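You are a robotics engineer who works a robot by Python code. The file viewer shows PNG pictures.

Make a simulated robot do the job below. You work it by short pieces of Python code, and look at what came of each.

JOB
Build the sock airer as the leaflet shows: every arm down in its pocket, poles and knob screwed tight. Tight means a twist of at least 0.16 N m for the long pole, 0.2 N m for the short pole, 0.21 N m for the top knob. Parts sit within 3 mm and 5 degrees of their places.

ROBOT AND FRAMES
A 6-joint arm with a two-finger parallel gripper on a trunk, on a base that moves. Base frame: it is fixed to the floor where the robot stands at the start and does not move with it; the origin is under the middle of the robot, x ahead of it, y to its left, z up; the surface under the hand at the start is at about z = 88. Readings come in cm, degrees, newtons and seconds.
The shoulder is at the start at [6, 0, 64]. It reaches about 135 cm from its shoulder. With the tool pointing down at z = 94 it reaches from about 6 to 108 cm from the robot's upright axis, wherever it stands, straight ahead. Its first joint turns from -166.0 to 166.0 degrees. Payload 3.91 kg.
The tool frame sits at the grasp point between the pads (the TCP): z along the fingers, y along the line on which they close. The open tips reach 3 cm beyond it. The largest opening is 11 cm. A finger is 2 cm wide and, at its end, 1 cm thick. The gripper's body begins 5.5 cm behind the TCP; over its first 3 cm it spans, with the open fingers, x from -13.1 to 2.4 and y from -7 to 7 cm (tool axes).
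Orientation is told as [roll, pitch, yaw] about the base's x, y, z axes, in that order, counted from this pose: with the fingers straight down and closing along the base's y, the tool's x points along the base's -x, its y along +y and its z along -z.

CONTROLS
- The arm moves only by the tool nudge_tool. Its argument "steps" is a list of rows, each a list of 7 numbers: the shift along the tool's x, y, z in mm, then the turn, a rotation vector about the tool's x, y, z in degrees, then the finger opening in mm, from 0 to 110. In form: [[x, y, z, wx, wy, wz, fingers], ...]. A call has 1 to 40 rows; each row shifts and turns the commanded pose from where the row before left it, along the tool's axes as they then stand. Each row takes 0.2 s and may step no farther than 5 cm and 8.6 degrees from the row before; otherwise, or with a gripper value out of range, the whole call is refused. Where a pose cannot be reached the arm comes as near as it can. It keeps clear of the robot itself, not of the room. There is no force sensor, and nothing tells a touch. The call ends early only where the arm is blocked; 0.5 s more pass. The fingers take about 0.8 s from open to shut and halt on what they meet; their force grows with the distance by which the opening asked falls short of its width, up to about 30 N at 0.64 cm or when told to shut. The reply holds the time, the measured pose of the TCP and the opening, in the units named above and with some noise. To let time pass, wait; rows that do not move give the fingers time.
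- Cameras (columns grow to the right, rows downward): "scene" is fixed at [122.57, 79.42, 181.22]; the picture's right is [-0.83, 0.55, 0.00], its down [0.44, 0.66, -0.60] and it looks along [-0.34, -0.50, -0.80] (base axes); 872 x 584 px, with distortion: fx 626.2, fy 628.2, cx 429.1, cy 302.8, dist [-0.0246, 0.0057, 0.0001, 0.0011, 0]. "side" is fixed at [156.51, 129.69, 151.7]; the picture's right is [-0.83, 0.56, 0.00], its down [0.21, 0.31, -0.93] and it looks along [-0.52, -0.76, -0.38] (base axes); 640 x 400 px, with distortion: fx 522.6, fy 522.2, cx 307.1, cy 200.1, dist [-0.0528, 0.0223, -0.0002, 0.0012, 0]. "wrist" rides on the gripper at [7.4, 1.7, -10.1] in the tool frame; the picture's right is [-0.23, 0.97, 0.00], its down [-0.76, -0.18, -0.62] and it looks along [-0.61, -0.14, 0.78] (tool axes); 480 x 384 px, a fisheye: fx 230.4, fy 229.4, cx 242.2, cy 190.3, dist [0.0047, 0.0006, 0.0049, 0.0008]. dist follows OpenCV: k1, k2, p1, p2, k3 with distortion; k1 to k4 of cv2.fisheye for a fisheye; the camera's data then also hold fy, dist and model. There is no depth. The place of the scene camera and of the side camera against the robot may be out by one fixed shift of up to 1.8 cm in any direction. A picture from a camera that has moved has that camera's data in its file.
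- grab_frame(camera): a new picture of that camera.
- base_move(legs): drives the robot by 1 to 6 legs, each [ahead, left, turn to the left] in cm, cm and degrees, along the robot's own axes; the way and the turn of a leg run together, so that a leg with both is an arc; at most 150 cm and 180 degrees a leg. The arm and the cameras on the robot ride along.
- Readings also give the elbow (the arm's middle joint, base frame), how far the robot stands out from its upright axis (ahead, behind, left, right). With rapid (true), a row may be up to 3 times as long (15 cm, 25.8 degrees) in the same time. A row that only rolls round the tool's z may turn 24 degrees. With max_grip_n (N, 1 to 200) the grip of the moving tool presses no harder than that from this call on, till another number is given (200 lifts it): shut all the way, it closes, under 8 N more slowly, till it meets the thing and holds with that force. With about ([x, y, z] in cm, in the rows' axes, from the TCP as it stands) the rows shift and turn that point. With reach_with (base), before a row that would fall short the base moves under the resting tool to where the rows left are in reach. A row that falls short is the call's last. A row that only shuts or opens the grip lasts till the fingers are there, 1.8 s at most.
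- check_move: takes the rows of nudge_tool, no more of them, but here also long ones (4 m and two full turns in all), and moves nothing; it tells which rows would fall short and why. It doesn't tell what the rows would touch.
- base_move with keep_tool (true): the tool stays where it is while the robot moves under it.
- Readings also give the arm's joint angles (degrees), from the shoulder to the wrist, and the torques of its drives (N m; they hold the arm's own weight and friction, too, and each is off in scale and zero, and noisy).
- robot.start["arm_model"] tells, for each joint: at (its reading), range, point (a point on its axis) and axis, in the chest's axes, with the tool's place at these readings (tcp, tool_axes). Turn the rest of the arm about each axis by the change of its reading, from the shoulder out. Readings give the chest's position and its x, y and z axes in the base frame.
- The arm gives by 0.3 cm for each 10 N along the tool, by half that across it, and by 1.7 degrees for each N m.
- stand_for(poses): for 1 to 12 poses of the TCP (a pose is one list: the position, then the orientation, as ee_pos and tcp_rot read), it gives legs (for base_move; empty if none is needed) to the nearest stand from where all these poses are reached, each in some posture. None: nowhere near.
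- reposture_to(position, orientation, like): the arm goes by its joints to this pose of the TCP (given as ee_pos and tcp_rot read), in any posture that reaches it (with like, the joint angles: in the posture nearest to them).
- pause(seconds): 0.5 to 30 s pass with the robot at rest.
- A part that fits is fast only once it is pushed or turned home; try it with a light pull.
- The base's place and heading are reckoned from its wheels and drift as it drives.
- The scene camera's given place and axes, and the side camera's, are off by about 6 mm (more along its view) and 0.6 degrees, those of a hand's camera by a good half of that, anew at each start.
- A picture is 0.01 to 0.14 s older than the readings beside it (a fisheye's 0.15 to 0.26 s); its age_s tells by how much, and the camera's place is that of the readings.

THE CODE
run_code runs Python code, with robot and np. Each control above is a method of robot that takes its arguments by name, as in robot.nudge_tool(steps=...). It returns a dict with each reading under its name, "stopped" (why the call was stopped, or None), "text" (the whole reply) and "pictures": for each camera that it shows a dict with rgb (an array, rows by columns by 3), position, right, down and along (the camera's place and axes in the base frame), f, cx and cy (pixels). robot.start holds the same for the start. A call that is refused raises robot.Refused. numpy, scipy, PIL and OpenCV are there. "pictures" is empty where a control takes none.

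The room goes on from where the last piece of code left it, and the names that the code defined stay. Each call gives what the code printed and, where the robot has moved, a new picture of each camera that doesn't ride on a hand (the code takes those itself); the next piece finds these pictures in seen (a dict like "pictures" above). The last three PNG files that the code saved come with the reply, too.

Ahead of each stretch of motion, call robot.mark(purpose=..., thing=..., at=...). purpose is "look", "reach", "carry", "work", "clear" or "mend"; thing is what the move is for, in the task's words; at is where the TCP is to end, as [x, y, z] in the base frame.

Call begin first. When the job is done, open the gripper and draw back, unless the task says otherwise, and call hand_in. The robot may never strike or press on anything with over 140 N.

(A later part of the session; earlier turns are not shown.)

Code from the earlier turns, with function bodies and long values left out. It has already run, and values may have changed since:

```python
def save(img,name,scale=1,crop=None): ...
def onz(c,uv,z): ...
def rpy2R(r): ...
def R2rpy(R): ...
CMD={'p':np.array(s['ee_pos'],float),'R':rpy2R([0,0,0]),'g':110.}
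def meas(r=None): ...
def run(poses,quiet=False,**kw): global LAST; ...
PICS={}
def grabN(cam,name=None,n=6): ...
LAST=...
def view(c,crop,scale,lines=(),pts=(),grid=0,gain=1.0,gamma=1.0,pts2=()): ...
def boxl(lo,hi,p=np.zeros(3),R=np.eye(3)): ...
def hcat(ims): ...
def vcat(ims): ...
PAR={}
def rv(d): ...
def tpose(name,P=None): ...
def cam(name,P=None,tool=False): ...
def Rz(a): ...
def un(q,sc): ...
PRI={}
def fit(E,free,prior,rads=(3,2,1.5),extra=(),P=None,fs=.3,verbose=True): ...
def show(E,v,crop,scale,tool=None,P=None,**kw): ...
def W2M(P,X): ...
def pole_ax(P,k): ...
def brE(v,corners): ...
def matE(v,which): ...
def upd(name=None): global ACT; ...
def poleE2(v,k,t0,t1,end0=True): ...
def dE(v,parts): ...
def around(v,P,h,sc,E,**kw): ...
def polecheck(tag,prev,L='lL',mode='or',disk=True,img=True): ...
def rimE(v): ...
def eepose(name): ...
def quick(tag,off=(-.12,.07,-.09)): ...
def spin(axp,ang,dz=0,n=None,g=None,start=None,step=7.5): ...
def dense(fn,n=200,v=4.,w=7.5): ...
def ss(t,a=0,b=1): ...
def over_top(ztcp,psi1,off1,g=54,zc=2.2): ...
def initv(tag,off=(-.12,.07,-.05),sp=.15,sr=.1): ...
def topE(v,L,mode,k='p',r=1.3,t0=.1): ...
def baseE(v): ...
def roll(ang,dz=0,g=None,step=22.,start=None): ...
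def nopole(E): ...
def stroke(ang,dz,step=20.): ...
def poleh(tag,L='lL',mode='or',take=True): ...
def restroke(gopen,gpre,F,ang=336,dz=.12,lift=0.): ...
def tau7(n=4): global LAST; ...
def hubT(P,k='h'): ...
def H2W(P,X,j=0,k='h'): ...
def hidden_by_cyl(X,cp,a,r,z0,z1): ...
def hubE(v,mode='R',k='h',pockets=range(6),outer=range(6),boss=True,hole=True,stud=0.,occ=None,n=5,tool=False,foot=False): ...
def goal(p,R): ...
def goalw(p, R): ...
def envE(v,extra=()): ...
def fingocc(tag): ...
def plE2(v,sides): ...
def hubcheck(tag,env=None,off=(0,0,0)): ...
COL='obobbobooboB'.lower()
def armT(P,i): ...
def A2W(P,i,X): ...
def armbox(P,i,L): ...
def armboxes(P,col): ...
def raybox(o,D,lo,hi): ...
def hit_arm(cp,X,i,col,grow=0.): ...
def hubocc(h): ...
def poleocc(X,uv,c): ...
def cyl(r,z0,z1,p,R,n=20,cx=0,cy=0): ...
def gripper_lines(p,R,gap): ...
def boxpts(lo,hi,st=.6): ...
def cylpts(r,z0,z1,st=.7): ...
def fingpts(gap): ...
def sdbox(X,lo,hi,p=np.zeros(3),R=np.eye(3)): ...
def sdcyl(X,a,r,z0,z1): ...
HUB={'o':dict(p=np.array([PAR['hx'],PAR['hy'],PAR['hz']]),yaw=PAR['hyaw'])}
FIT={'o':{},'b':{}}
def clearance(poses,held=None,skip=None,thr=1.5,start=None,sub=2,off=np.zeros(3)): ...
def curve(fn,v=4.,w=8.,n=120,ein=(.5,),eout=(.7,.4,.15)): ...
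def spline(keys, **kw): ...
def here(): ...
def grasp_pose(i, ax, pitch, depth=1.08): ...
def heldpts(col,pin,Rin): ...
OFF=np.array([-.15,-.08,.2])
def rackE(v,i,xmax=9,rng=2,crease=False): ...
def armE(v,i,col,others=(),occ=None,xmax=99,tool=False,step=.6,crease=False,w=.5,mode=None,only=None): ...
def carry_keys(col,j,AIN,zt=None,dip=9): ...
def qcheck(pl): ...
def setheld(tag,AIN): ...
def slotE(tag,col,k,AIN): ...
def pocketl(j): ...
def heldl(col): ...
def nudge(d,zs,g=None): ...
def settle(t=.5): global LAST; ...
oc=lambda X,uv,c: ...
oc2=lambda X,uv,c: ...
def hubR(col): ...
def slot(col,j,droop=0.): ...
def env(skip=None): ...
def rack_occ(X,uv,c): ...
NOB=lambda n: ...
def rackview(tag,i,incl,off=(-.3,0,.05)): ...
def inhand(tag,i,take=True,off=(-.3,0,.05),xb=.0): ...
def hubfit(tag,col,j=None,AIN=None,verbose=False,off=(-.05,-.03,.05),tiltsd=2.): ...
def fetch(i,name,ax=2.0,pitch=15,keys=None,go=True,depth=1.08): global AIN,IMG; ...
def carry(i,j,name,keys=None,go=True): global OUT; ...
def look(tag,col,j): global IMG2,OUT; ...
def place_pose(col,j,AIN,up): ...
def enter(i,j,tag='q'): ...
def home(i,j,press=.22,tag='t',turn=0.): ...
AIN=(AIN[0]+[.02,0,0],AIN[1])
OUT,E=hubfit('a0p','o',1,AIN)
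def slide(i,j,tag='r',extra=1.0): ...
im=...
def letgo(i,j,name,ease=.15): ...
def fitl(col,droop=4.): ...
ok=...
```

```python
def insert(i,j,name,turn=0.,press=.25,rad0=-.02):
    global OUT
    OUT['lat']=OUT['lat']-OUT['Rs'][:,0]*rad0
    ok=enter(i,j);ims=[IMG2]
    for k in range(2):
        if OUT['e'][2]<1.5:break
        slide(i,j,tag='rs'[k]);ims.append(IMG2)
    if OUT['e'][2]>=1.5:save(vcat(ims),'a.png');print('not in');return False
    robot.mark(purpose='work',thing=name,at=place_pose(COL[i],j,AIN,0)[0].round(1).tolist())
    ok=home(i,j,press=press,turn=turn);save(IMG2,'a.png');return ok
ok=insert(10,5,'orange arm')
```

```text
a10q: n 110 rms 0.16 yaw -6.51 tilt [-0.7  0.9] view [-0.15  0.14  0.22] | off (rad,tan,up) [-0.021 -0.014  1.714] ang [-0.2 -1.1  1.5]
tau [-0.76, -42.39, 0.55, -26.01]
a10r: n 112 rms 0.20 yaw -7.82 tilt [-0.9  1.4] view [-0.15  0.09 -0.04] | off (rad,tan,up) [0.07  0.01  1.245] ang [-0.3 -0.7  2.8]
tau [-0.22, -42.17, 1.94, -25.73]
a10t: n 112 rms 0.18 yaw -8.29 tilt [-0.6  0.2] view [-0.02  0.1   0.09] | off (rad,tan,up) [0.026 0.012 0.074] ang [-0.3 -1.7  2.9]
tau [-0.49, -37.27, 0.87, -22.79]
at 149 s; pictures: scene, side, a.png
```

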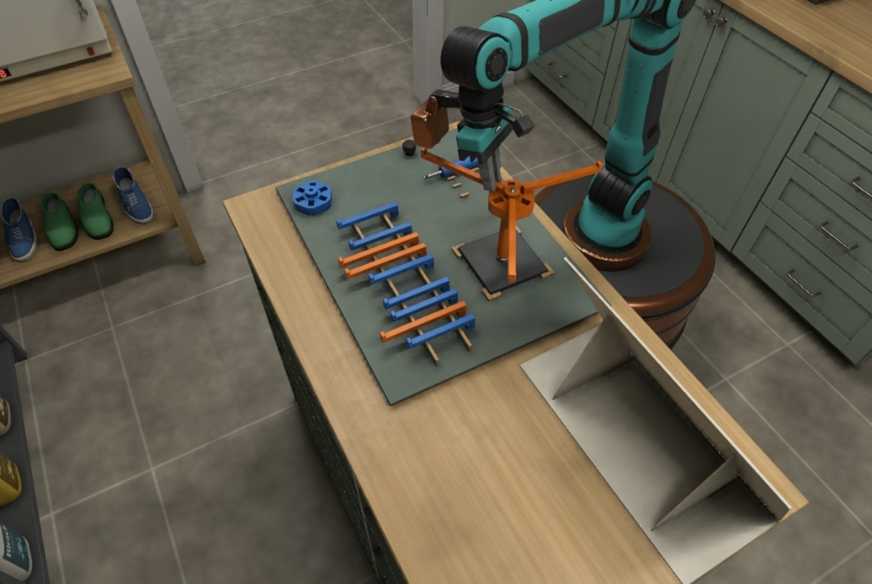

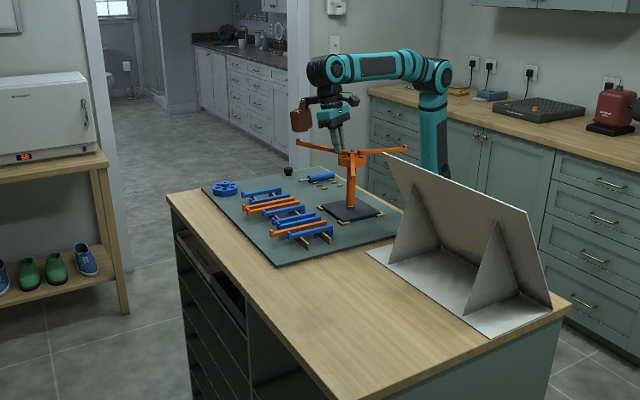

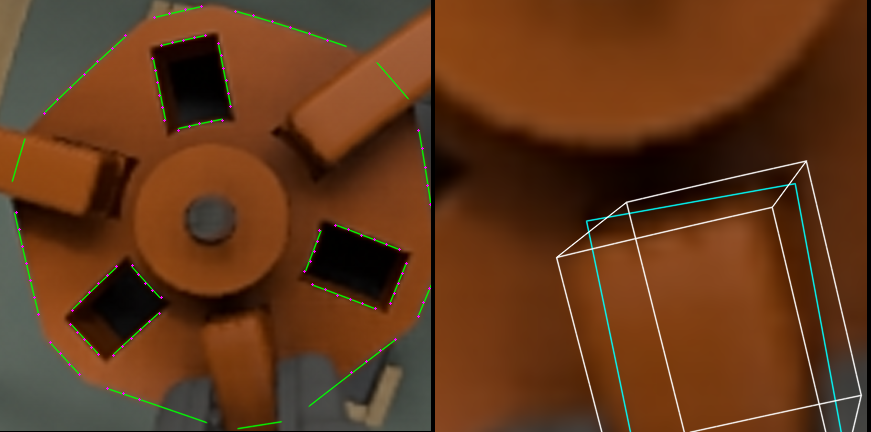

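```python
YAW={'o':-7.1,'b':22.9}
def aligned(col,j,f=1.,dz=0.,p0=None,R0_=None):
    # commanded pose that squares the held arm to its pocket with the hub at its final yaw
    o=OUT;h=HUB[col];dy=YAW[col]-h['yaw'];tan=o['Rs'][:,1]
    sh=tan*(np.radians(dy)*2.73-o['e'][1]);da=dy-o['ang'][2]
    piv=o['tb']-(ACT[0]-p0);M=Rz(da*f)
    return piv+M@(p0-piv)+sh*f+[0,0,dz],M@R0_
def home(i,j,press=.22,tag='t',turn=0.):
    col=COL[i];up=OUT['e'][2];p0=CMD['p'].copy();R0_=CMD['R'];pl=[]
    for f,z in zip((.3,.7,1,1,1),(up*.22,up*.55,up*.85,up+press*.3,up+press)):pl.append(aligned(col,j,f,-z,p0,R0_)+(0,))
    run(pl,quiet=True);look(f'a{i}{tag}',col,j);print('tau',LAST['joint torques'][:4])
    return OUT['e'][2]<.16
def letgo(i,j,name,ease=.13):
    col=COL[i];robot.mark(purpose='clear',thing=name,at=(meas()[0]+[0,0,3]).round(1).tolist())
    p,R=CMD['p']+[0,0,ease],CMD['R'];pl=[]
    if abs(OUT['ang'][2])>1.:
        p0=CMD['p'].copy();R0_=CMD['R'];pl=[aligned(col,j,.5,ease*.6,p0,R0_)+(0,)];p,R=aligned(col,j,1,ease,p0,R0_);pl+=[(p,R,0)];HUB[col]['yaw']=YAW[col]
    run(pl+[(p,R,0),(p,R,23)],quiet=True);FIT[col][j]=i
letgo(10,5,'orange arm');HUB['o']['tilt']=np.array([0.,0.])
OFFR=np.array([-.26,0,.25])
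ok=fetch(2,'orange arm')
if ok:ok=carry(2,2,'orange arm')
save(hcat([IMG,IMG2]),'a.png')
```

```text
clear 14 rows: {'fing-fito5': (0.5, 0), 'fing-rack3': (1.15, 13), 'fing-rack1': (1.21, 13), 'fing-hubo': (1.22, 0)}
q5 4.0 12.0 q6 97.0 107.0 q7 23.0 78.0
a2h: n 235 rms 0.46 view [-0.295 -0.137  0.075] | hover err [-0.006 -0.005  0.067]
gap 1.1
a2g: n 186 rms 0.42 view [-0.2   -0.094  0.078] | in hand [ 2.146 -0.026  2.647] from rack [2.187 0.007 2.658] [179.9  14.9 180. ]
clear 20 rows: {'held-hubo': (0.35, 19), 'held-fito1': (0.78, 18), 'held-fito3': (0.92, 19), 'fing-rack3': (0.93, 0), 'fing-rack1': (1.06, 0), 'held-mat': (1.19, 0)}
q5 -15.0 6.0 q6 95.0 109.0 q7 -87.0 23.0
a2p: n 85 rms 0.13 yaw -7.45 tilt [0.1 0. ] view [-0.07 -0.05  0.12] | off (rad,tan,up) [ 0.05  -0.184  2.089] ang [-0.1  0.   0.2]
at 161 s; pictures: scene, side, a.png
```

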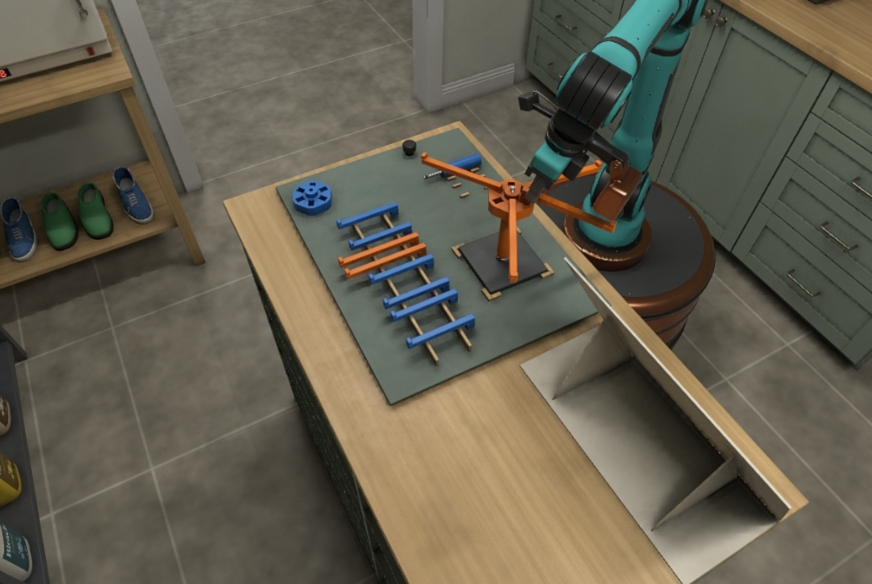

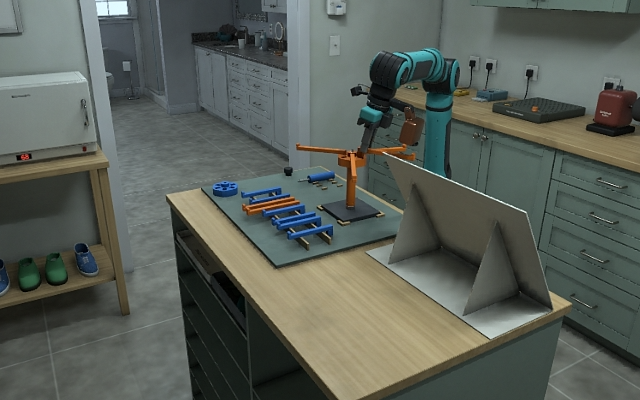

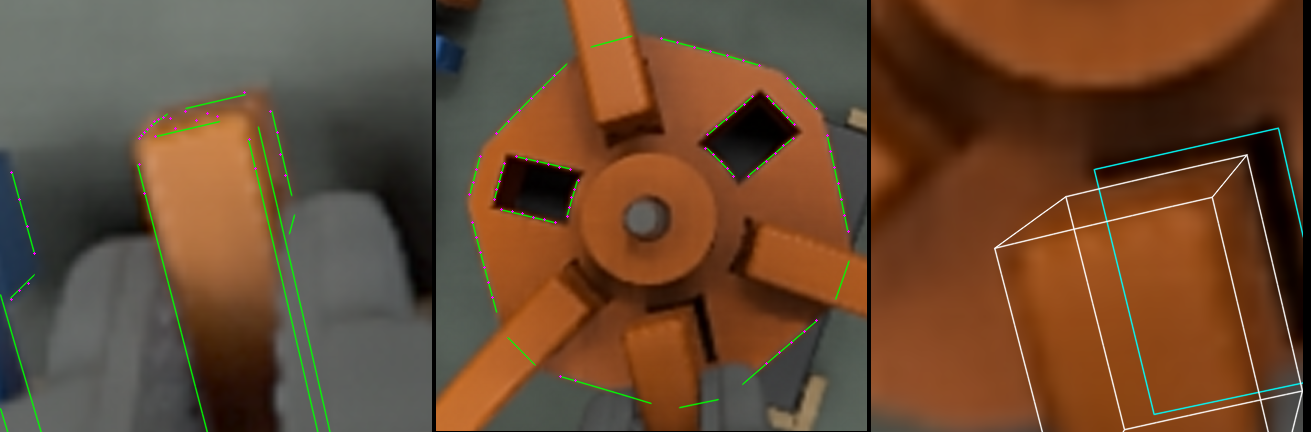

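```python
def enter(i,j,tag='q'):
    col=COL[i];o=OUT;lat=-o['lat'];up=o['e'][2];n=np.array([0,0,1.]);p0=CMD['p'].copy();g=up-1.7
    zs=[g*.1,g*.25,g*.42,g*.62,g*.85,g+.1,g+.3];fs=[.3,.7,1,1,1,1,1]
    if np.linalg.norm(lat)<.06:zs=zs[2:];fs=fs[2:]
    lat=lat+(o['Rs'][:,2]*[1,1,0])*-g
    run([(p0+lat*f-n*z,CMD['R'],0) for f,z in zip(fs,zs)],quiet=True)
    look(f'a{i}{tag}',col,j);print('tau',LAST['joint torques'][:4])
    return OUT['e'][2]<1.5
ok=insert(2,2,'orange arm')
```

```text
a2q: n 84 rms 0.11 yaw -6.48 tilt [-0.  0.] view [-0.04 -0.05  0.03] | off (rad,tan,up) [-0.032  0.058  1.429] ang [-0.1 -0.  -0.7]
tau [-0.24, -38.38, 1.19, -25.22]
a2t: n 85 rms 0.16 yaw -6.54 tilt [-0.8  1.6] view [-0.11 -0.09 -0.  ] | off (rad,tan,up) [0.01  0.041 0.101] ang [ 0.1 -1.5 -0.6]
tau [0.52, -32.55, 1.48, -22.23]
at 165 s; pictures: scene, side, a.png
```

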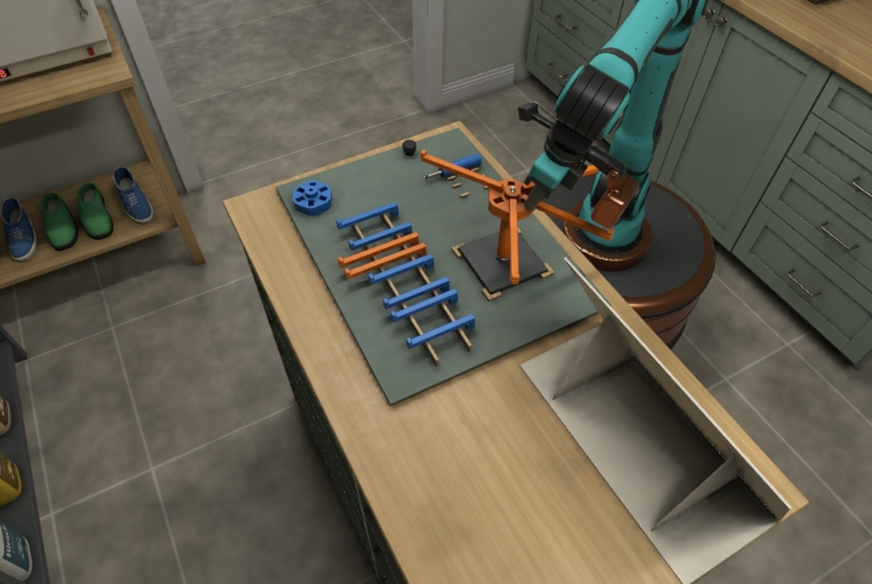

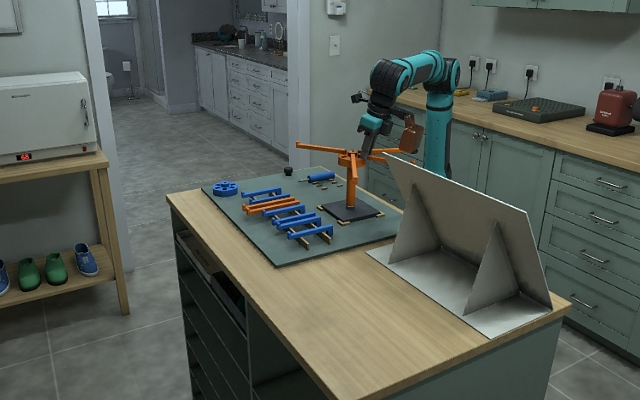

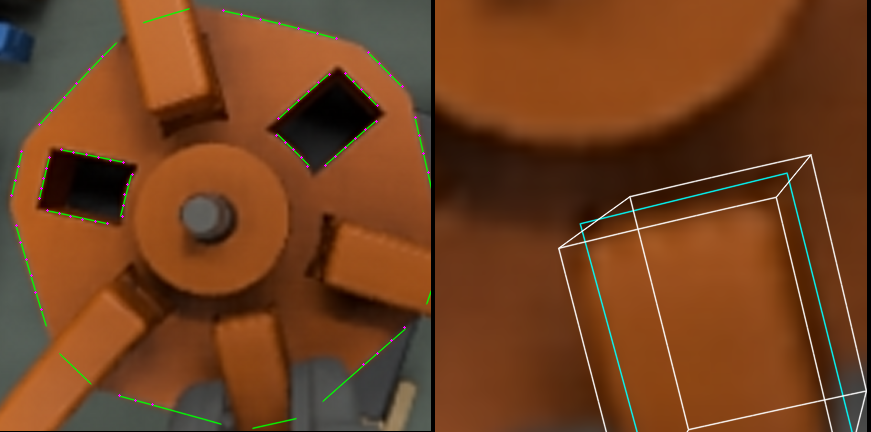

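```python
letgo(2,2,'orange arm');HUB['o']['tilt']=np.array([-1.1,2.5])
ok=fetch(8,'orange arm')
if ok:ok=carry(8,4,'orange arm')
save(hcat([IMG,IMG2]),'a.png')
```

```text
clear 20 rows: {'fing-fito2': (0.52, 0), 'fing-fito1': (0.7, 0), 'fing-fito3': (0.74, 0), 'fing-hubo': (0.89, 0), 'fing-rack9': (1.15, 19), 'fing-rack7': (1.2, 19)}
q5 -15.0 3.0 q6 95.0 106.0 q7 -86.0 10.0
a8h: n 320 rms 0.42 view [-0.208  0.026  0.044] | hover err [ 0.229 -0.107  0.036]
gap 1.08
a8g: n 252 rms 0.51 view [-0.126  0.031  0.072] | in hand [1.976 0.002 2.632] from rack [ 2.01  -0.01   2.641] [179.8  15.  180. ]
clear 20 rows: {'held-hubo': (0.37, 19), 'held-fito5': (0.75, 18), 'held-fito3': (0.92, 19), 'fing-rack7': (0.97, 0), 'fing-rack9': (1.01, 0), 'held-mat': (1.19, 0)}
q5 3.0 9.0 q6 82.0 102.0 q7 11.0 139.0
a8p: n 58 rms 0.16 yaw -7.17 tilt [-0.4  1.9] view [-0.05  0.04  0.08] | off (rad,tan,up) [0.054 0.01  2.226] ang [0.8 0.2 0.9]
at 177 s; pictures: scene, side, a.png
```

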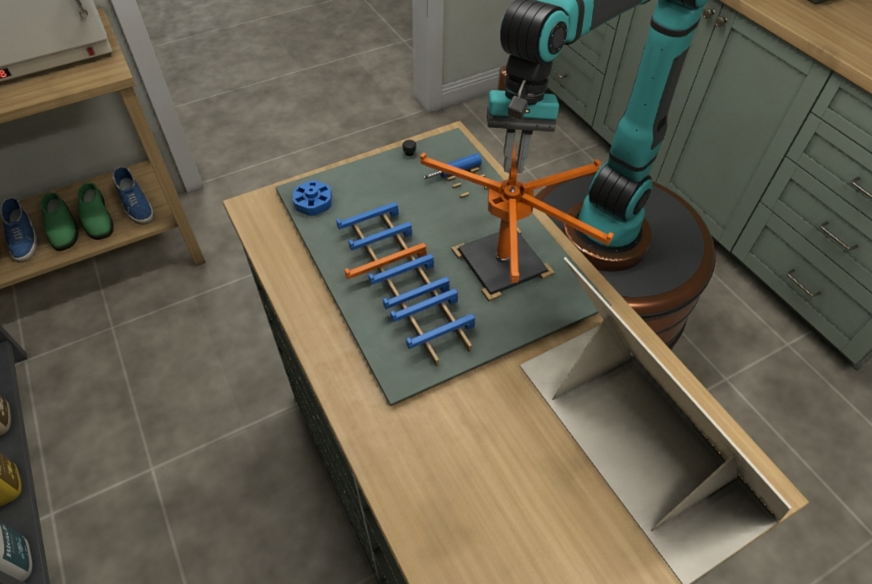

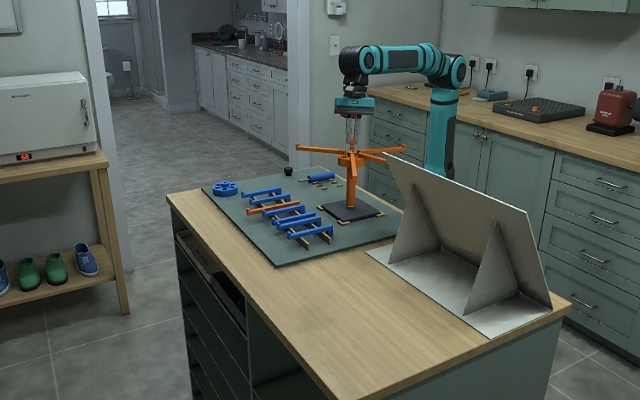

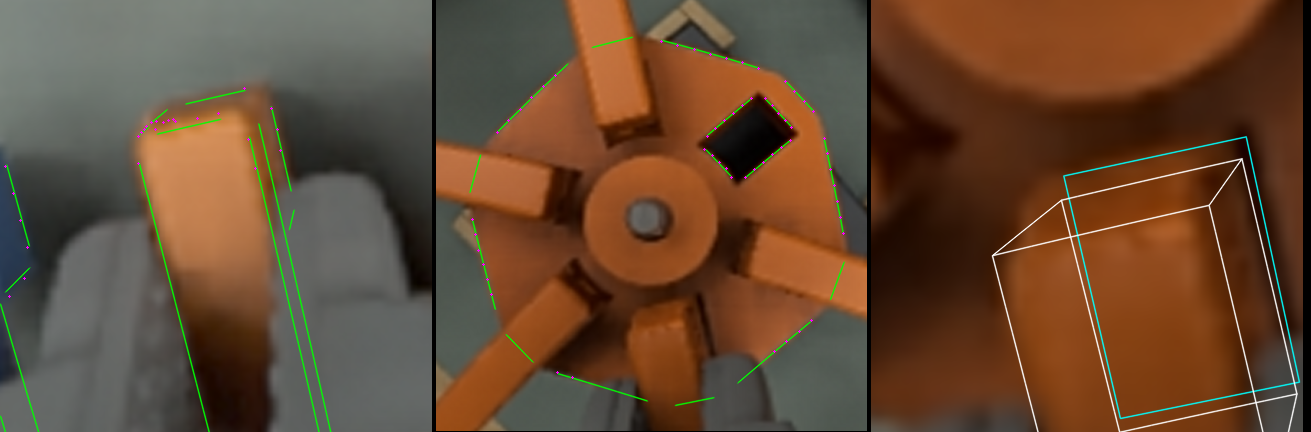

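```python
ok=insert(8,4,'orange arm')
```

```text
a8q: n 58 rms 0.23 yaw -7.00 tilt [-0.2  1.2] view [-0.12  0.08  0.01] | off (rad,tan,up) [-0.108 -0.002  1.726] ang [1.4 0.3 0.7]
tau [-0.09, -18.38, 1.13, -18.87]
a8r: n 58 rms 0.17 yaw -6.67 tilt [-0.1  0.7] view [-0.09  0.08  0.04] | off (rad,tan,up) [-0.1   -0.012  1.739] ang [1.7 0.3 0.5]
tau [0.58, -14.36, 0.79, -15.22]
a8s: n 58 rms 0.17 yaw -6.47 tilt [-0.4  0.4] view [-0.19 -0.02  0.15] | off (rad,tan,up) [ 0.022 -0.013  1.607] ang [ 1.9 -0.3  0.2]
tau [-1.65, -14.96, 1.56, -14.42]
not in
at 182 s; pictures: scene, side, a.png
```

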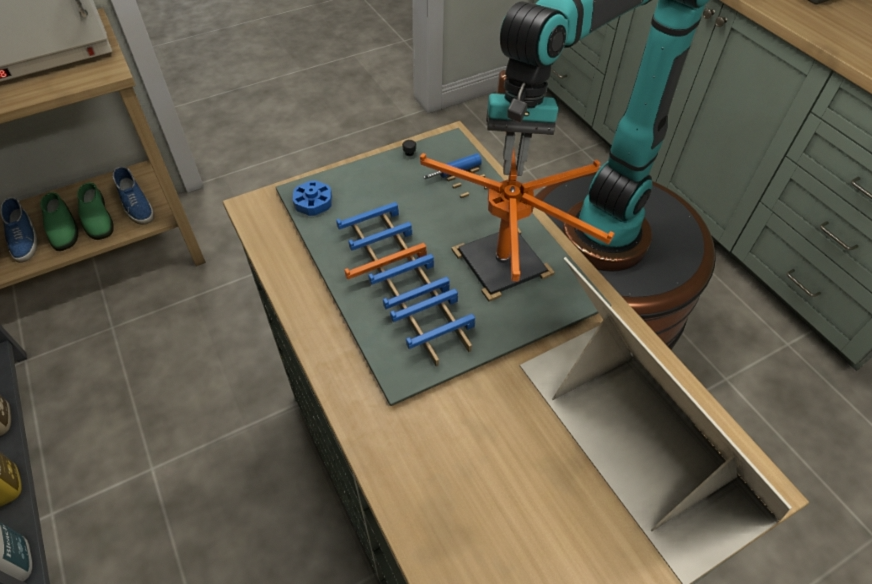

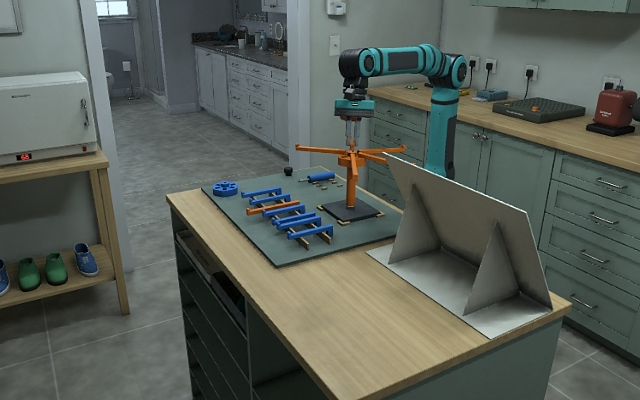

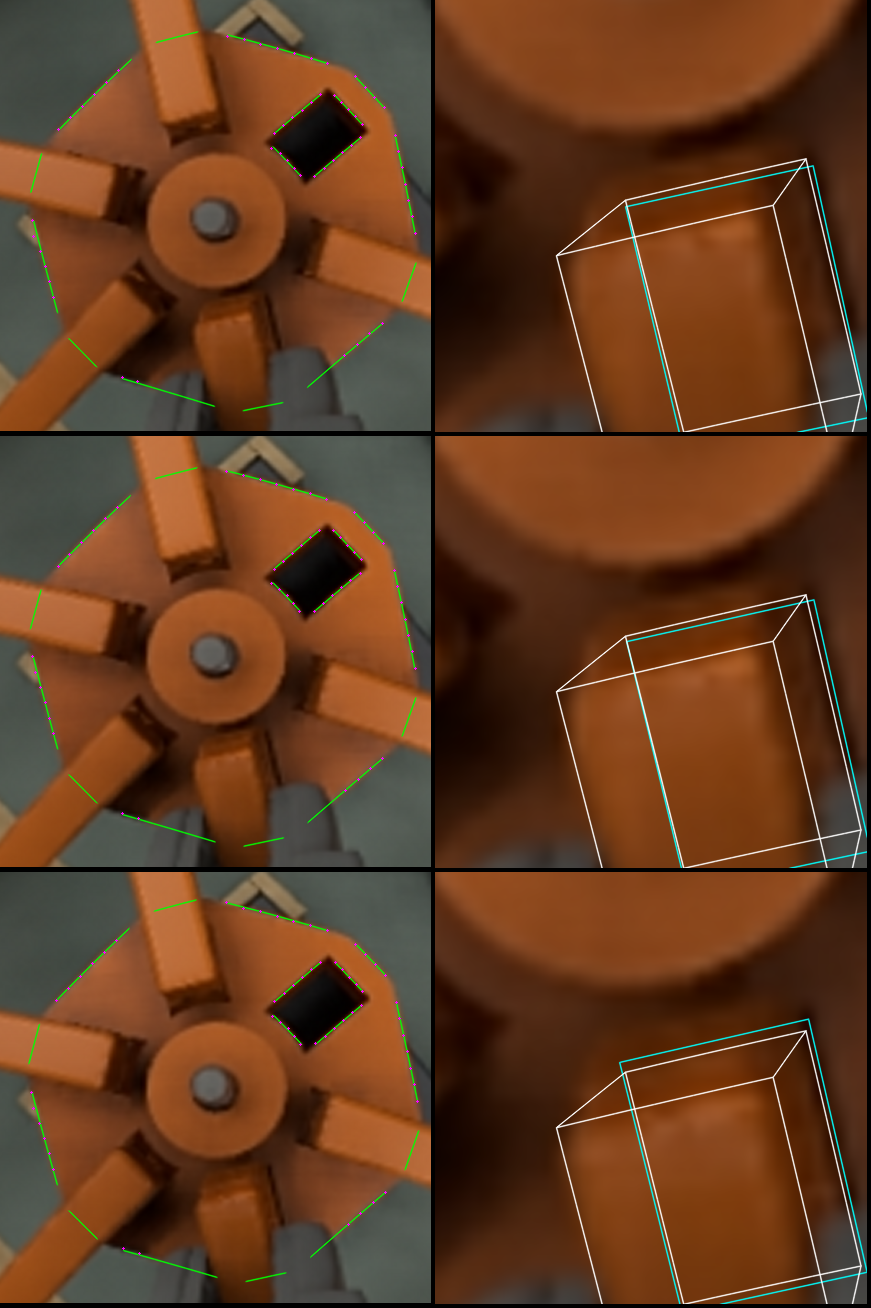

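```python
grabN('side','D_x',8);grabN('scene','S_x',8)
def heldfull(col):return [(l,(0,255,0)) for l in boxl((0,-.55,-1.1),(PAR['L'+col],.55,0),*armT(PAR,'H'))]
ims=[]
for t in('a8g','a8p','a8s','a2p'):
    ims.append(view(cam(t),(205,95,265,215),6,gamma=.55,gain=1.1))
save(hcat(ims),'a.png')
tipw=A2W(PAR,'H',(10,0,0))[0]
save(hcat([around('S_x',tipw,36,9,[],lines=heldfull('o')),around('D_x',tipw,22,14.7,[],lines=heldfull('o'))]),'b.png')
```

```text
at 182 s; pictures: a.png, b.png
```

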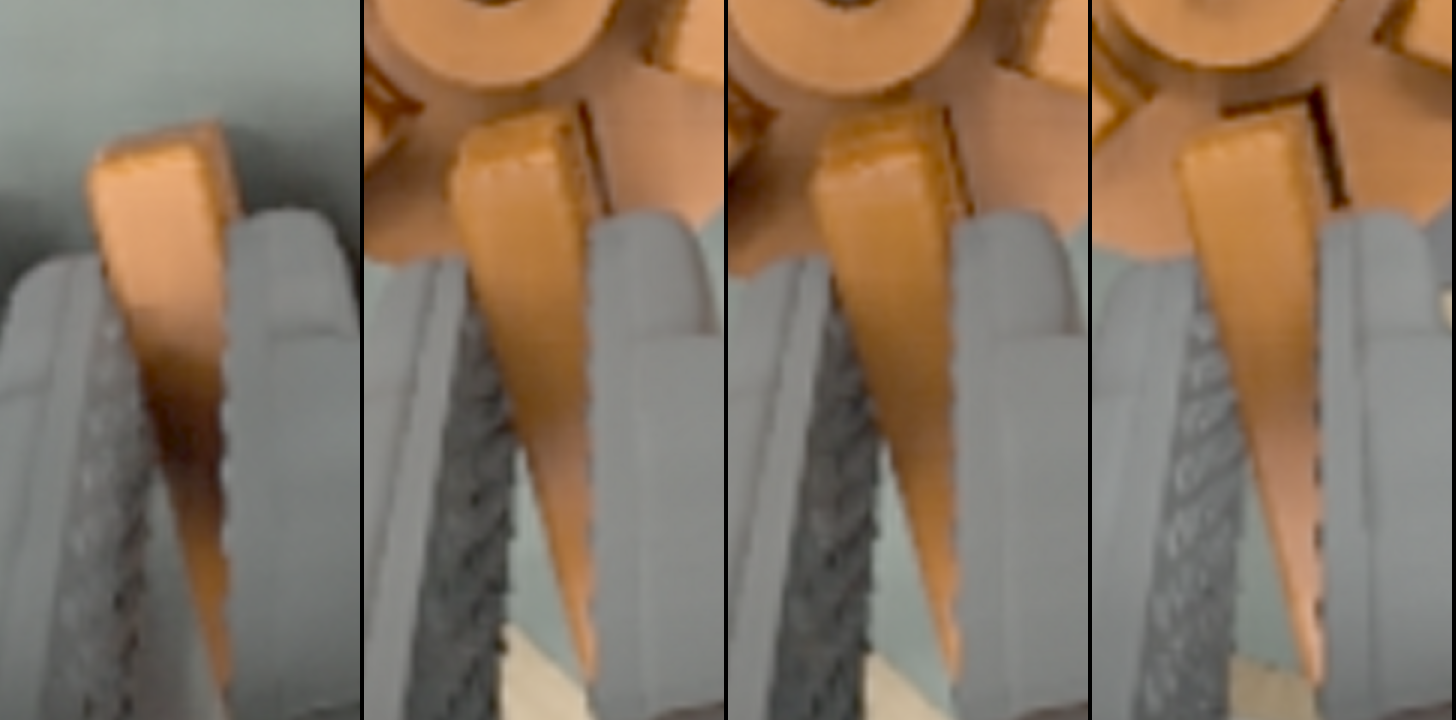

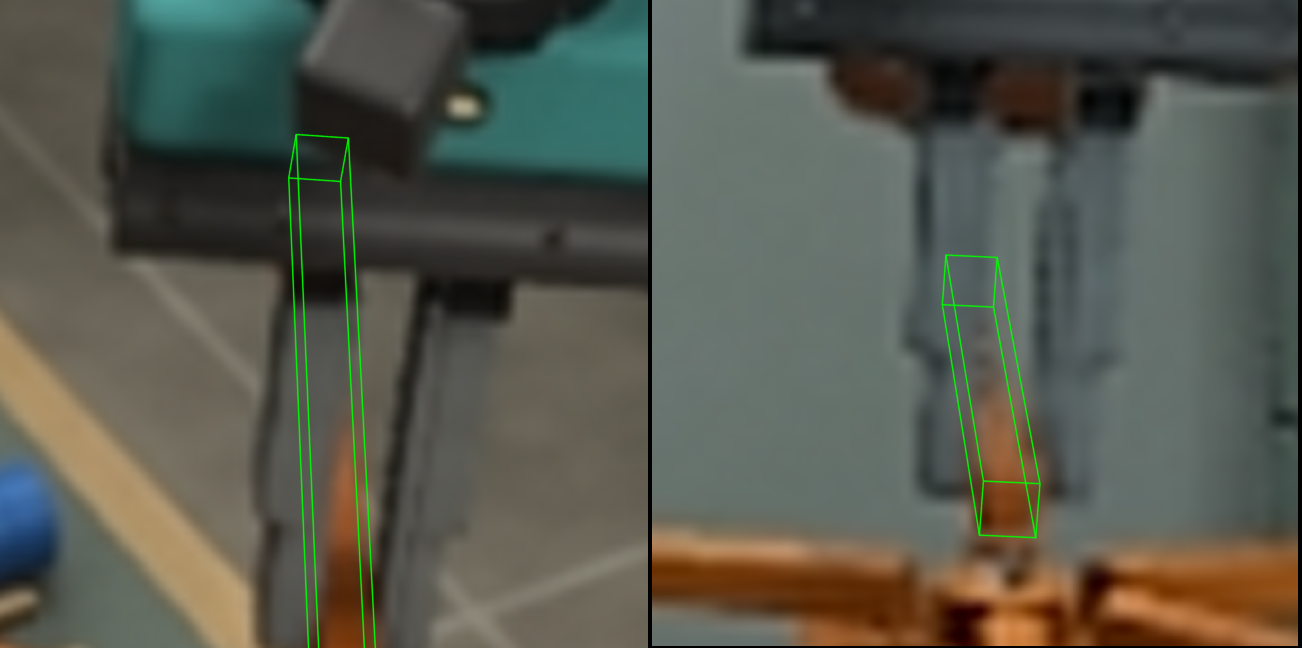

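```python
def droopA(A,deg,ax=2.0):
    pin,Rin=A;piv=np.array([ax,0,-.45]);R2=Rin@rv([0,deg,0]);return pin+Rin@piv-R2@piv,R2
AIN0=AIN;AIN=droopA(AIN0,7)
offp=tpose('a8p')[0]-PICS['a8p']['cmd'][0];print(offp)
HUB['o']['tilt']=np.array([-.6,2.])
pt,r=place_pose('o',4,AIN,1.95);print(pt,r)
robot.mark(purpose='mend',thing='orange arm',at=pt.round(1).tolist())
h=here();pl=spline([h,(h[0]+[0,0,.75],h[1],0),(pt-offp+[0,0,.1],r,0),(pt-offp,r,0)],v=.5,w=3,ein=(.7,),eout=(.6,.3))
run(pl);look('a8u','o',4)
save(hcat([IMG2,view(cam('a8u'),(205,95,265,155),7.2,gamma=.55,gain=1.1)]),'a.png')
```

```text
[-0.193 -0.135  0.367]
[ 62.903  15.914 112.027] [   1.835    6.745 -126.21 ]
t 183.4 pos [ 63.08  16.07 111.72] rot [2.0, 6.6, -126.1] gap 1.08 | err [-0.016  0.02   0.06 ] [-0.21 -0.05  0.09]
   q [-14.8, -2.1, 0.0, 87.5, 2.5, 88.0, 141.0] tau [-0.19, -31.09, 1.12, -25.38, -0.06, -0.32, -0.18]
a8u: n 58 rms 0.15 yaw -6.62 tilt [-0.2  1.4] view [-0.09 -0.02  0.18] | off (rad,tan,up) [-0.148  0.05   1.828] ang [ 0.8 -0.5  0.2]
at 184 s; pictures: scene, side, a.png
```

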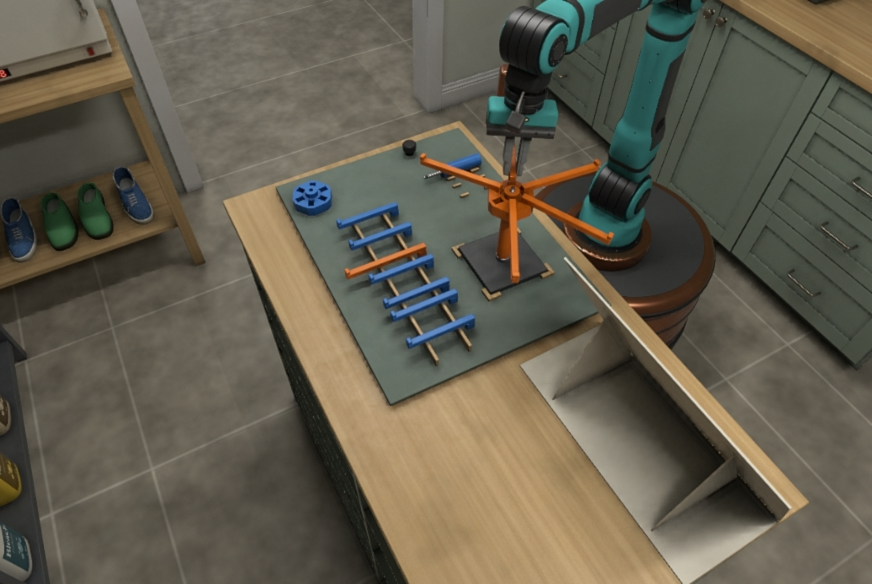

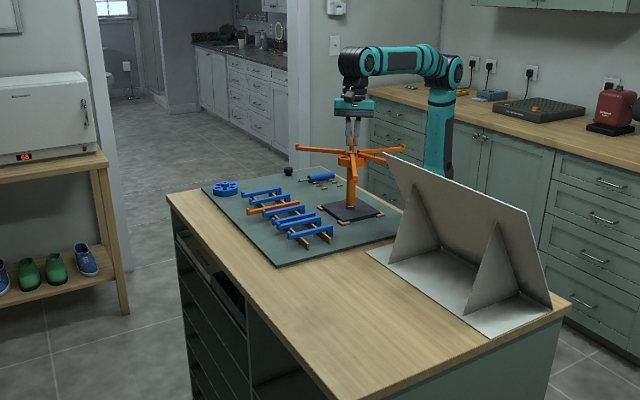

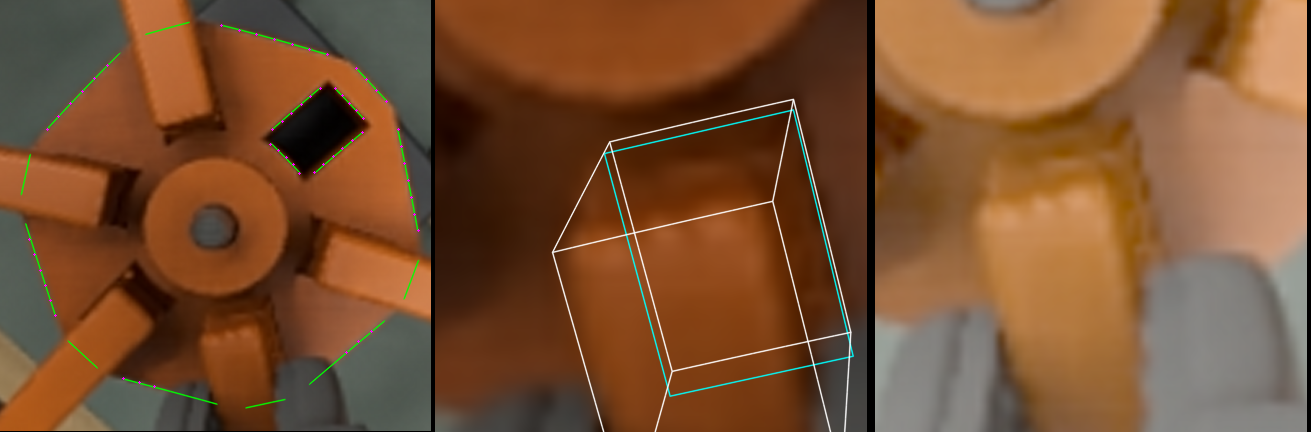

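```python
def enter(i,j,tag='q'):
    col=COL[i];o=OUT;lat=-o['lat'];up=o['e'][2];n=np.array([0,0,1.]);p0=CMD['p'].copy();g=up-1.7
    zs=[g*.1,g*.25,g*.42,g*.62,g*.85,g+.1,g+.3];fs=[.3,.7,1,1,1,1,1]
    if g<.25:zs=[0,0,0,0,g*.5,g+.1,g+.3]
    if np.linalg.norm(lat)<.06:zs=zs[2:];fs=fs[2:]
    lat=lat+(o['Rs'][:,2]*[1,1,0])*-g
    run([(p0+lat*f-n*z,CMD['R'],0) for f,z in zip(fs,zs)],quiet=True)
    look(f'a{i}{tag}',col,j);print('tau',LAST['joint torques'][:4])
    return OUT['e'][2]<1.5
def slide(i,j,tag='r'):
    # ease the press while shifting, then go down again
    o=OUT;lat=-o['lat'];p0=CMD['p'].copy();u=np.clip(o['e'][2]-1.4,0,.3)
    run([(p0+lat*f+[0,0,z],CMD['R'],0) for f,z in zip((.3,.8,1,1,1),(u*.7,u,u,u*.5,-.03))],quiet=True)
    look(f'a{i}{tag}',COL[i],j);print('tau',LAST['joint torques'][:4]);return OUT['e'][2]<1.5
def insert(i,j,name,press=.25,rad0=0.,tries=1):
    OUT['lat']=OUT['lat']-OUT['Rs'][:,0]*rad0
    ok=enter(i,j);ims=[IMG2]
    for k in range(tries):
        if OUT['e'][2]<1.52:break
        slide(i,j,tag='rs'[k]);ims.append(IMG2)
    if OUT['e'][2]>=1.52:save(vcat(ims),'a.png');print('not in');return False
    robot.mark(purpose='work',thing=name,at=place_pose(COL[i],j,AIN,0)[0].round(1).tolist())
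    ok=home(i,j,press=press);save(IMG2,'a.png');return ok
ok=insert(8,4,'orange arm')
```

```text
a8q: n 58 rms 0.16 yaw -6.85 tilt [-0.6  1.5] view [-0.15  0.    0.16] | off (rad,tan,up) [ 0.045 -0.027  1.413] ang [ 0.6 -0.5  0.4]
tau [-0.56, -30.19, 1.57, -25.61]
a8t: n 58 rms 0.17 yaw -8.14 tilt [-1.2  0.6] view [-0.05  0.04  0.13] | off (rad,tan,up) [0.05  0.033 0.04 ] ang [ 0.6 -1.4  1.2]
tau [-0.72, -24.6, 1.32, -21.04]
at 188 s; pictures: scene, side, a.png
```

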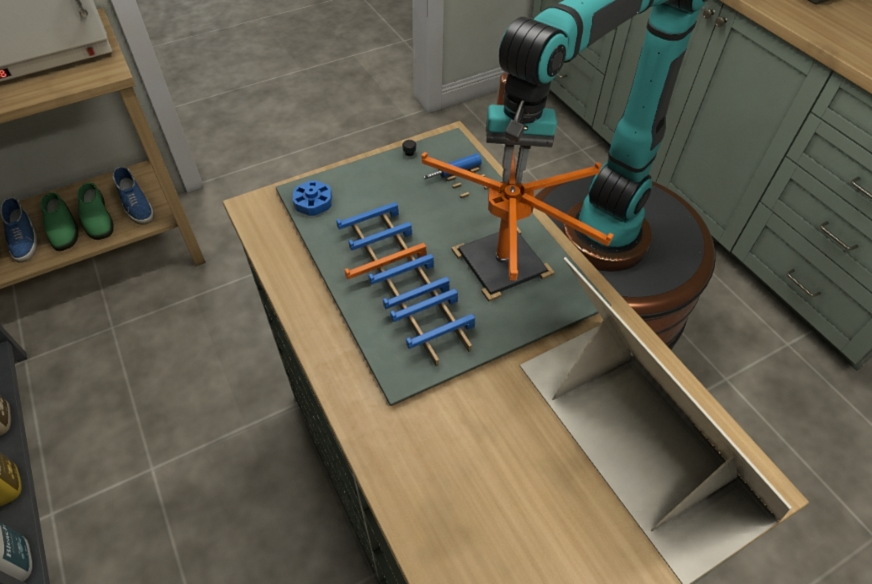

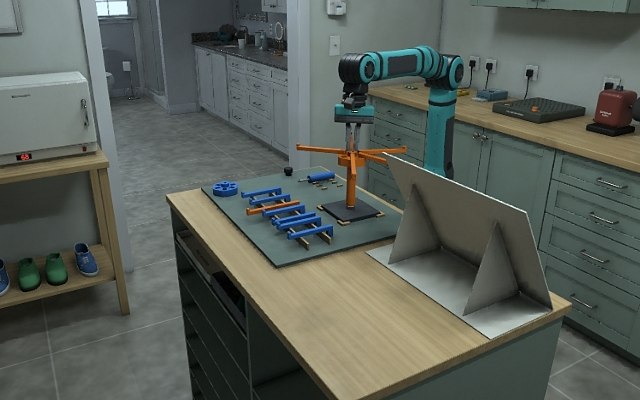

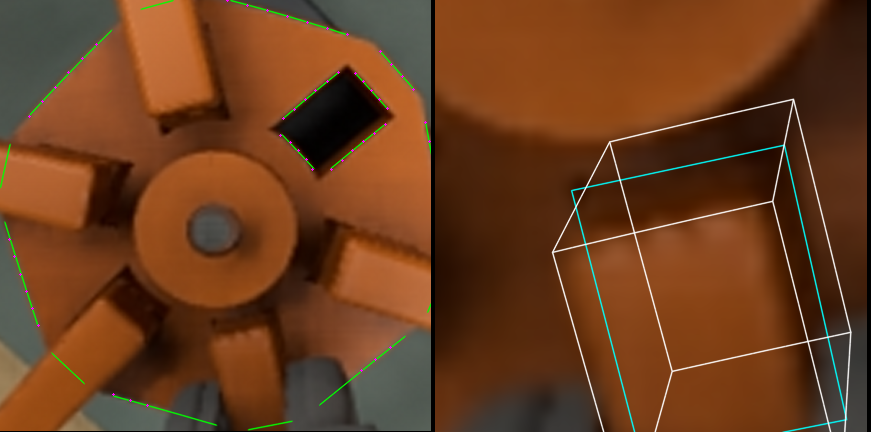

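```python
letgo(8,4,'orange arm');HUB['o']['tilt']=np.array([-2.3,.3])
_hubfit=hubfit
def hubfit(tag,col,j=None,AIN=None,**kw):
    kw.setdefault('tiltsd',2. if len(FIT[col])<4 else .8);return _hubfit(tag,col,j,AIN,**kw)
def tipcrop(*tags):return hcat([view(cam(t),(205,95,265,155),7.2,gamma=.55,gain=1.1) for t in tags])
ok=fetch(7,'orange arm',depth=1.03)
if ok:ok=carry(7,0,'orange arm')
save(hcat([IMG2,tipcrop('a7g','a7p')]),'a.png')
```

```text
clear 20 rows: {'fing-fito4': (0.45, 0), 'fing-fito5': (0.72, 0), 'fing-fito3': (0.84, 0), 'fing-hubo': (1.06, 0), 'fing-rack6': (1.25, 19)}
q5 3.0 5.0 q6 88.0 104.0 q7 12.0 140.0
a7h: n 293 rms 0.54 view [-0.259  0.098  0.012] | hover err [0.044 0.01  0.134]
gap 1.08
a7g: n 242 rms 0.57 view [-0.147 -0.019  0.08 ] | in hand [ 2.25  -0.02   2.693] from rack [2.302 0.011 2.708] [179.9  15.  180. ]
clear 11 rows: {'held-hubo': (0.43, 10), 'held-fito1': (0.92, 10), 'held-fito5': (0.92, 10), 'fing-rack6': (1.07, 0), 'held-mat': (1.14, 0)}
q5 2.0 5.0 q6 97.0 111.0 q7 12.0 23.0
a7p: n 32 rms 0.15 yaw -7.48 tilt [-2.2  0.3] view [-0.09  0.02  0.07] | off (rad,tan,up) [0.019 0.128 2.021] ang [-0.  -0.   0.4]
at 199 s; pictures: scene, side, a.png
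```

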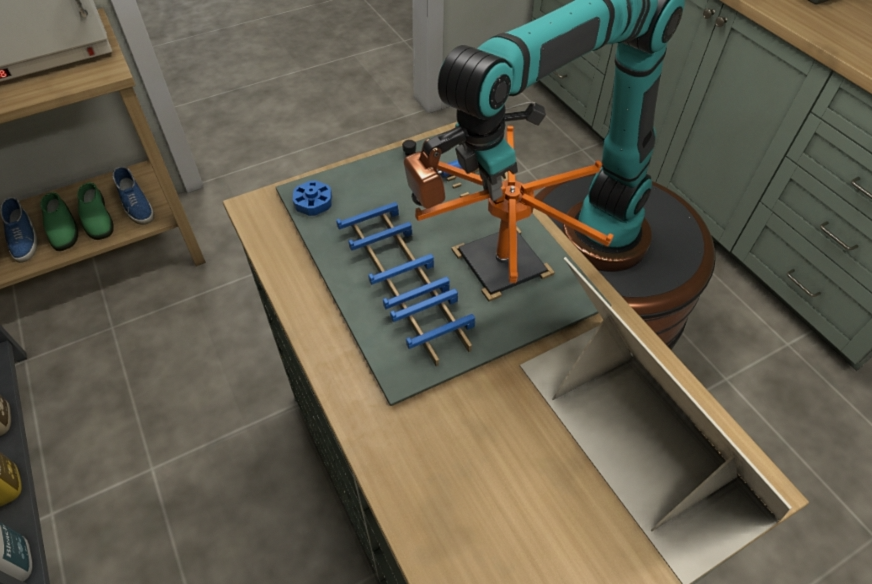

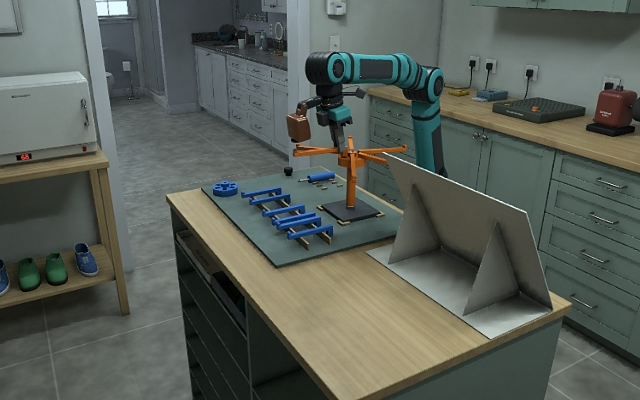

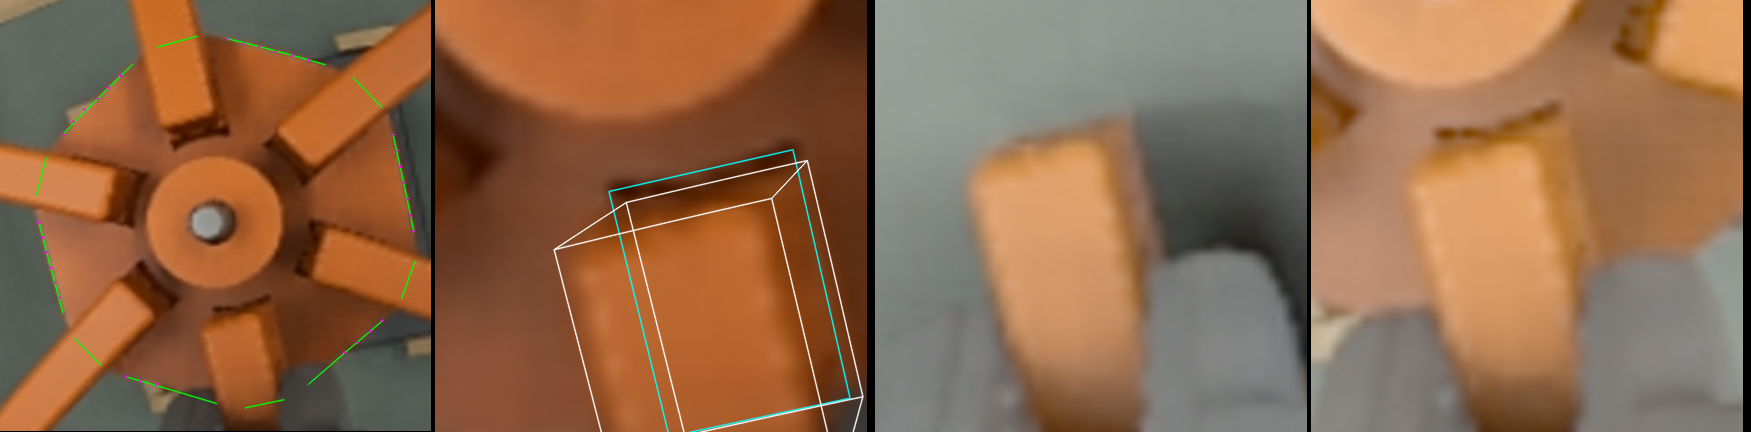

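```python
ok=insert(7,0,'orange arm')
```

```text
a7q: n 32 rms 0.14 yaw -7.60 tilt [-2.2  0.3] view [-0.04 -0.02  0.08] | off (rad,tan,up) [0.005 0.067 1.599] ang [ 0.  -0.1  0.5]
tau [-0.6, -51.31, 1.53, -24.8]
a7r: n 32 rms 0.14 yaw -7.94 tilt [-2.1  0.4] view [-0.05 -0.02  0.14] | off (rad,tan,up) [ 0.008 -0.003  1.442] ang [ 0.1 -0.1  0.8]
tau [-0.97, -51.52, 1.87, -24.99]
a7t: n 32 rms 0.12 yaw -7.60 tilt [-2.   0.4] view [-0.01  0.02  0.03] | off (rad,tan,up) [ 0.004 -0.01  -0.016] ang [ 0.  -0.1  0.5]
tau [-2.12, -44.12, 0.98, -21.15]
at 205 s; pictures: scene, side, a.png
```

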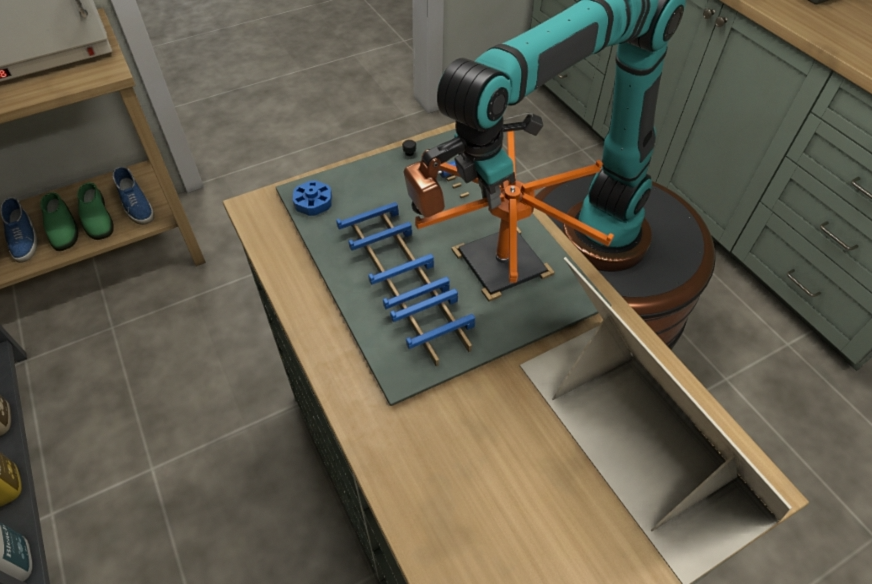

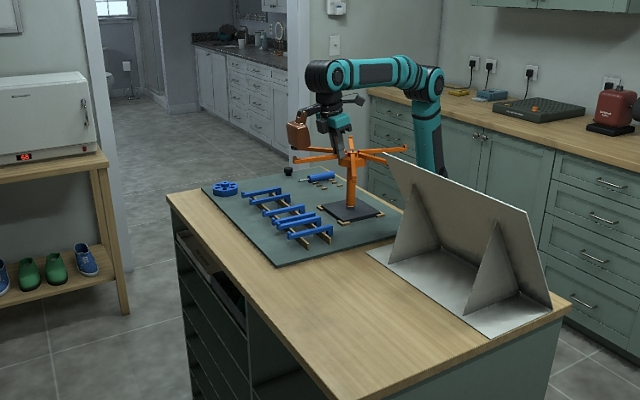

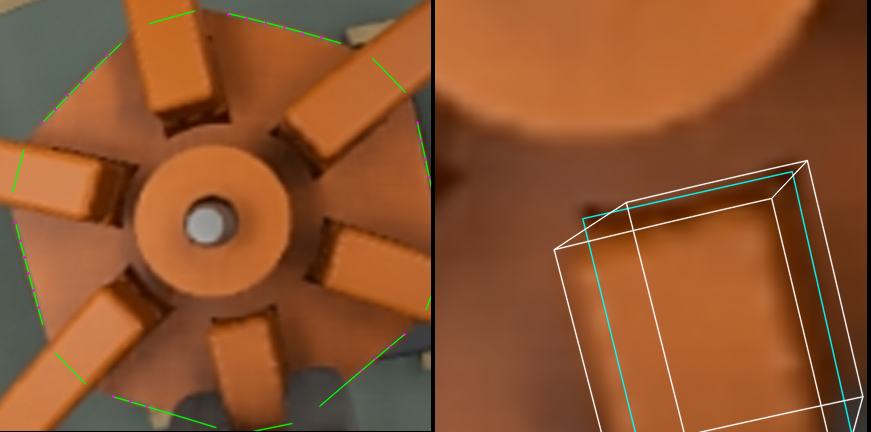

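```python
c=cam('lp10');print('chocks s',W2M(PAR,onz(c,un([(127,281),(140,319),(176,387),(193,422)],3),89.85))[:,0]-PAR['kx'])
letgo(7,0,'orange arm');HUB['o']['tilt']=np.array([0.,0.])
a,u=pole_ax(PAR,'k');rg=np.array([0,25,PAR['th']]);Rg=rpy2R(rg);pg=a+u*4.85-Rg[:,2]*2.3
print(pg,(pg+Rg@[-1,0,3])[2])
h=here();ph=pg+[0,0,4.0];OFFK=np.array([0,-.2,.2])
pl=spline([h,(h[0]+[0,0,3.5],h[1],25),(np.array([67,10,115.5]),h[1],36),(np.array([60,-7,113.5]),(h[1]+rg)/2,42),(pg+[0,-.7,9],rg,42),(ph-OFFK,rg,42)])
res=clearance(pl,off=OFF)
if qcheck(pl) and not[k for k,v in res.items() if v[0]<.8 and v[1]>1]:
    robot.mark(purpose='reach',thing='short pole',at=pg.round(1).tolist())
    run(pl);settle();grabN('wrist','sp1',6);fr=initv('sp1',(0,0,0))
    E=poleE2('sp1','k',.05,.95)+matE('sp1',['x0','y0'])+brE('sp1',[(-1,-1)])
    fit(E,fr,PRI,rads=(5,3,1.5));upd('sp1');print(ACT[0]-ph,R2rpy(ACT[1]))
    save(show(E,'sp1',(0,0,480,250),2.4),'a.png')
```

```text
chocks s [1.109 3.062 6.94  8.939]
[57.865 -7.744 92.745] 89.60351482092682
clear 14 rows: {'fing-fito0': (0.32, 0), 'fing-fito5': (0.73, 0), 'fing-fito1': (0.99, 0), 'fing-hubo': (1.1, 0)}
q5 -1.0 5.0 q6 102.0 113.0 q7 -2.0 22.0
t 208.9 pos [57.96 -7.7  96.87] rot [0.1, 25.0, -6.3] gap 4.19 | err [ 0.095 -0.156  0.325] [ 0.09 -0.01  0.12]
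   q [8.2, 1.7, 0.0, 100.9, -0.8, 102.2, -1.9] tau [-0.16, -37.17, 1.94, -24.91, 0.08, 0.47, -0.04]

n 67 mad 0.13 rms 0.18
[0.144 0.135 0.166] [-0.026 24.935 -6.268]
at 209 s; pictures: scene, side, a.png
```

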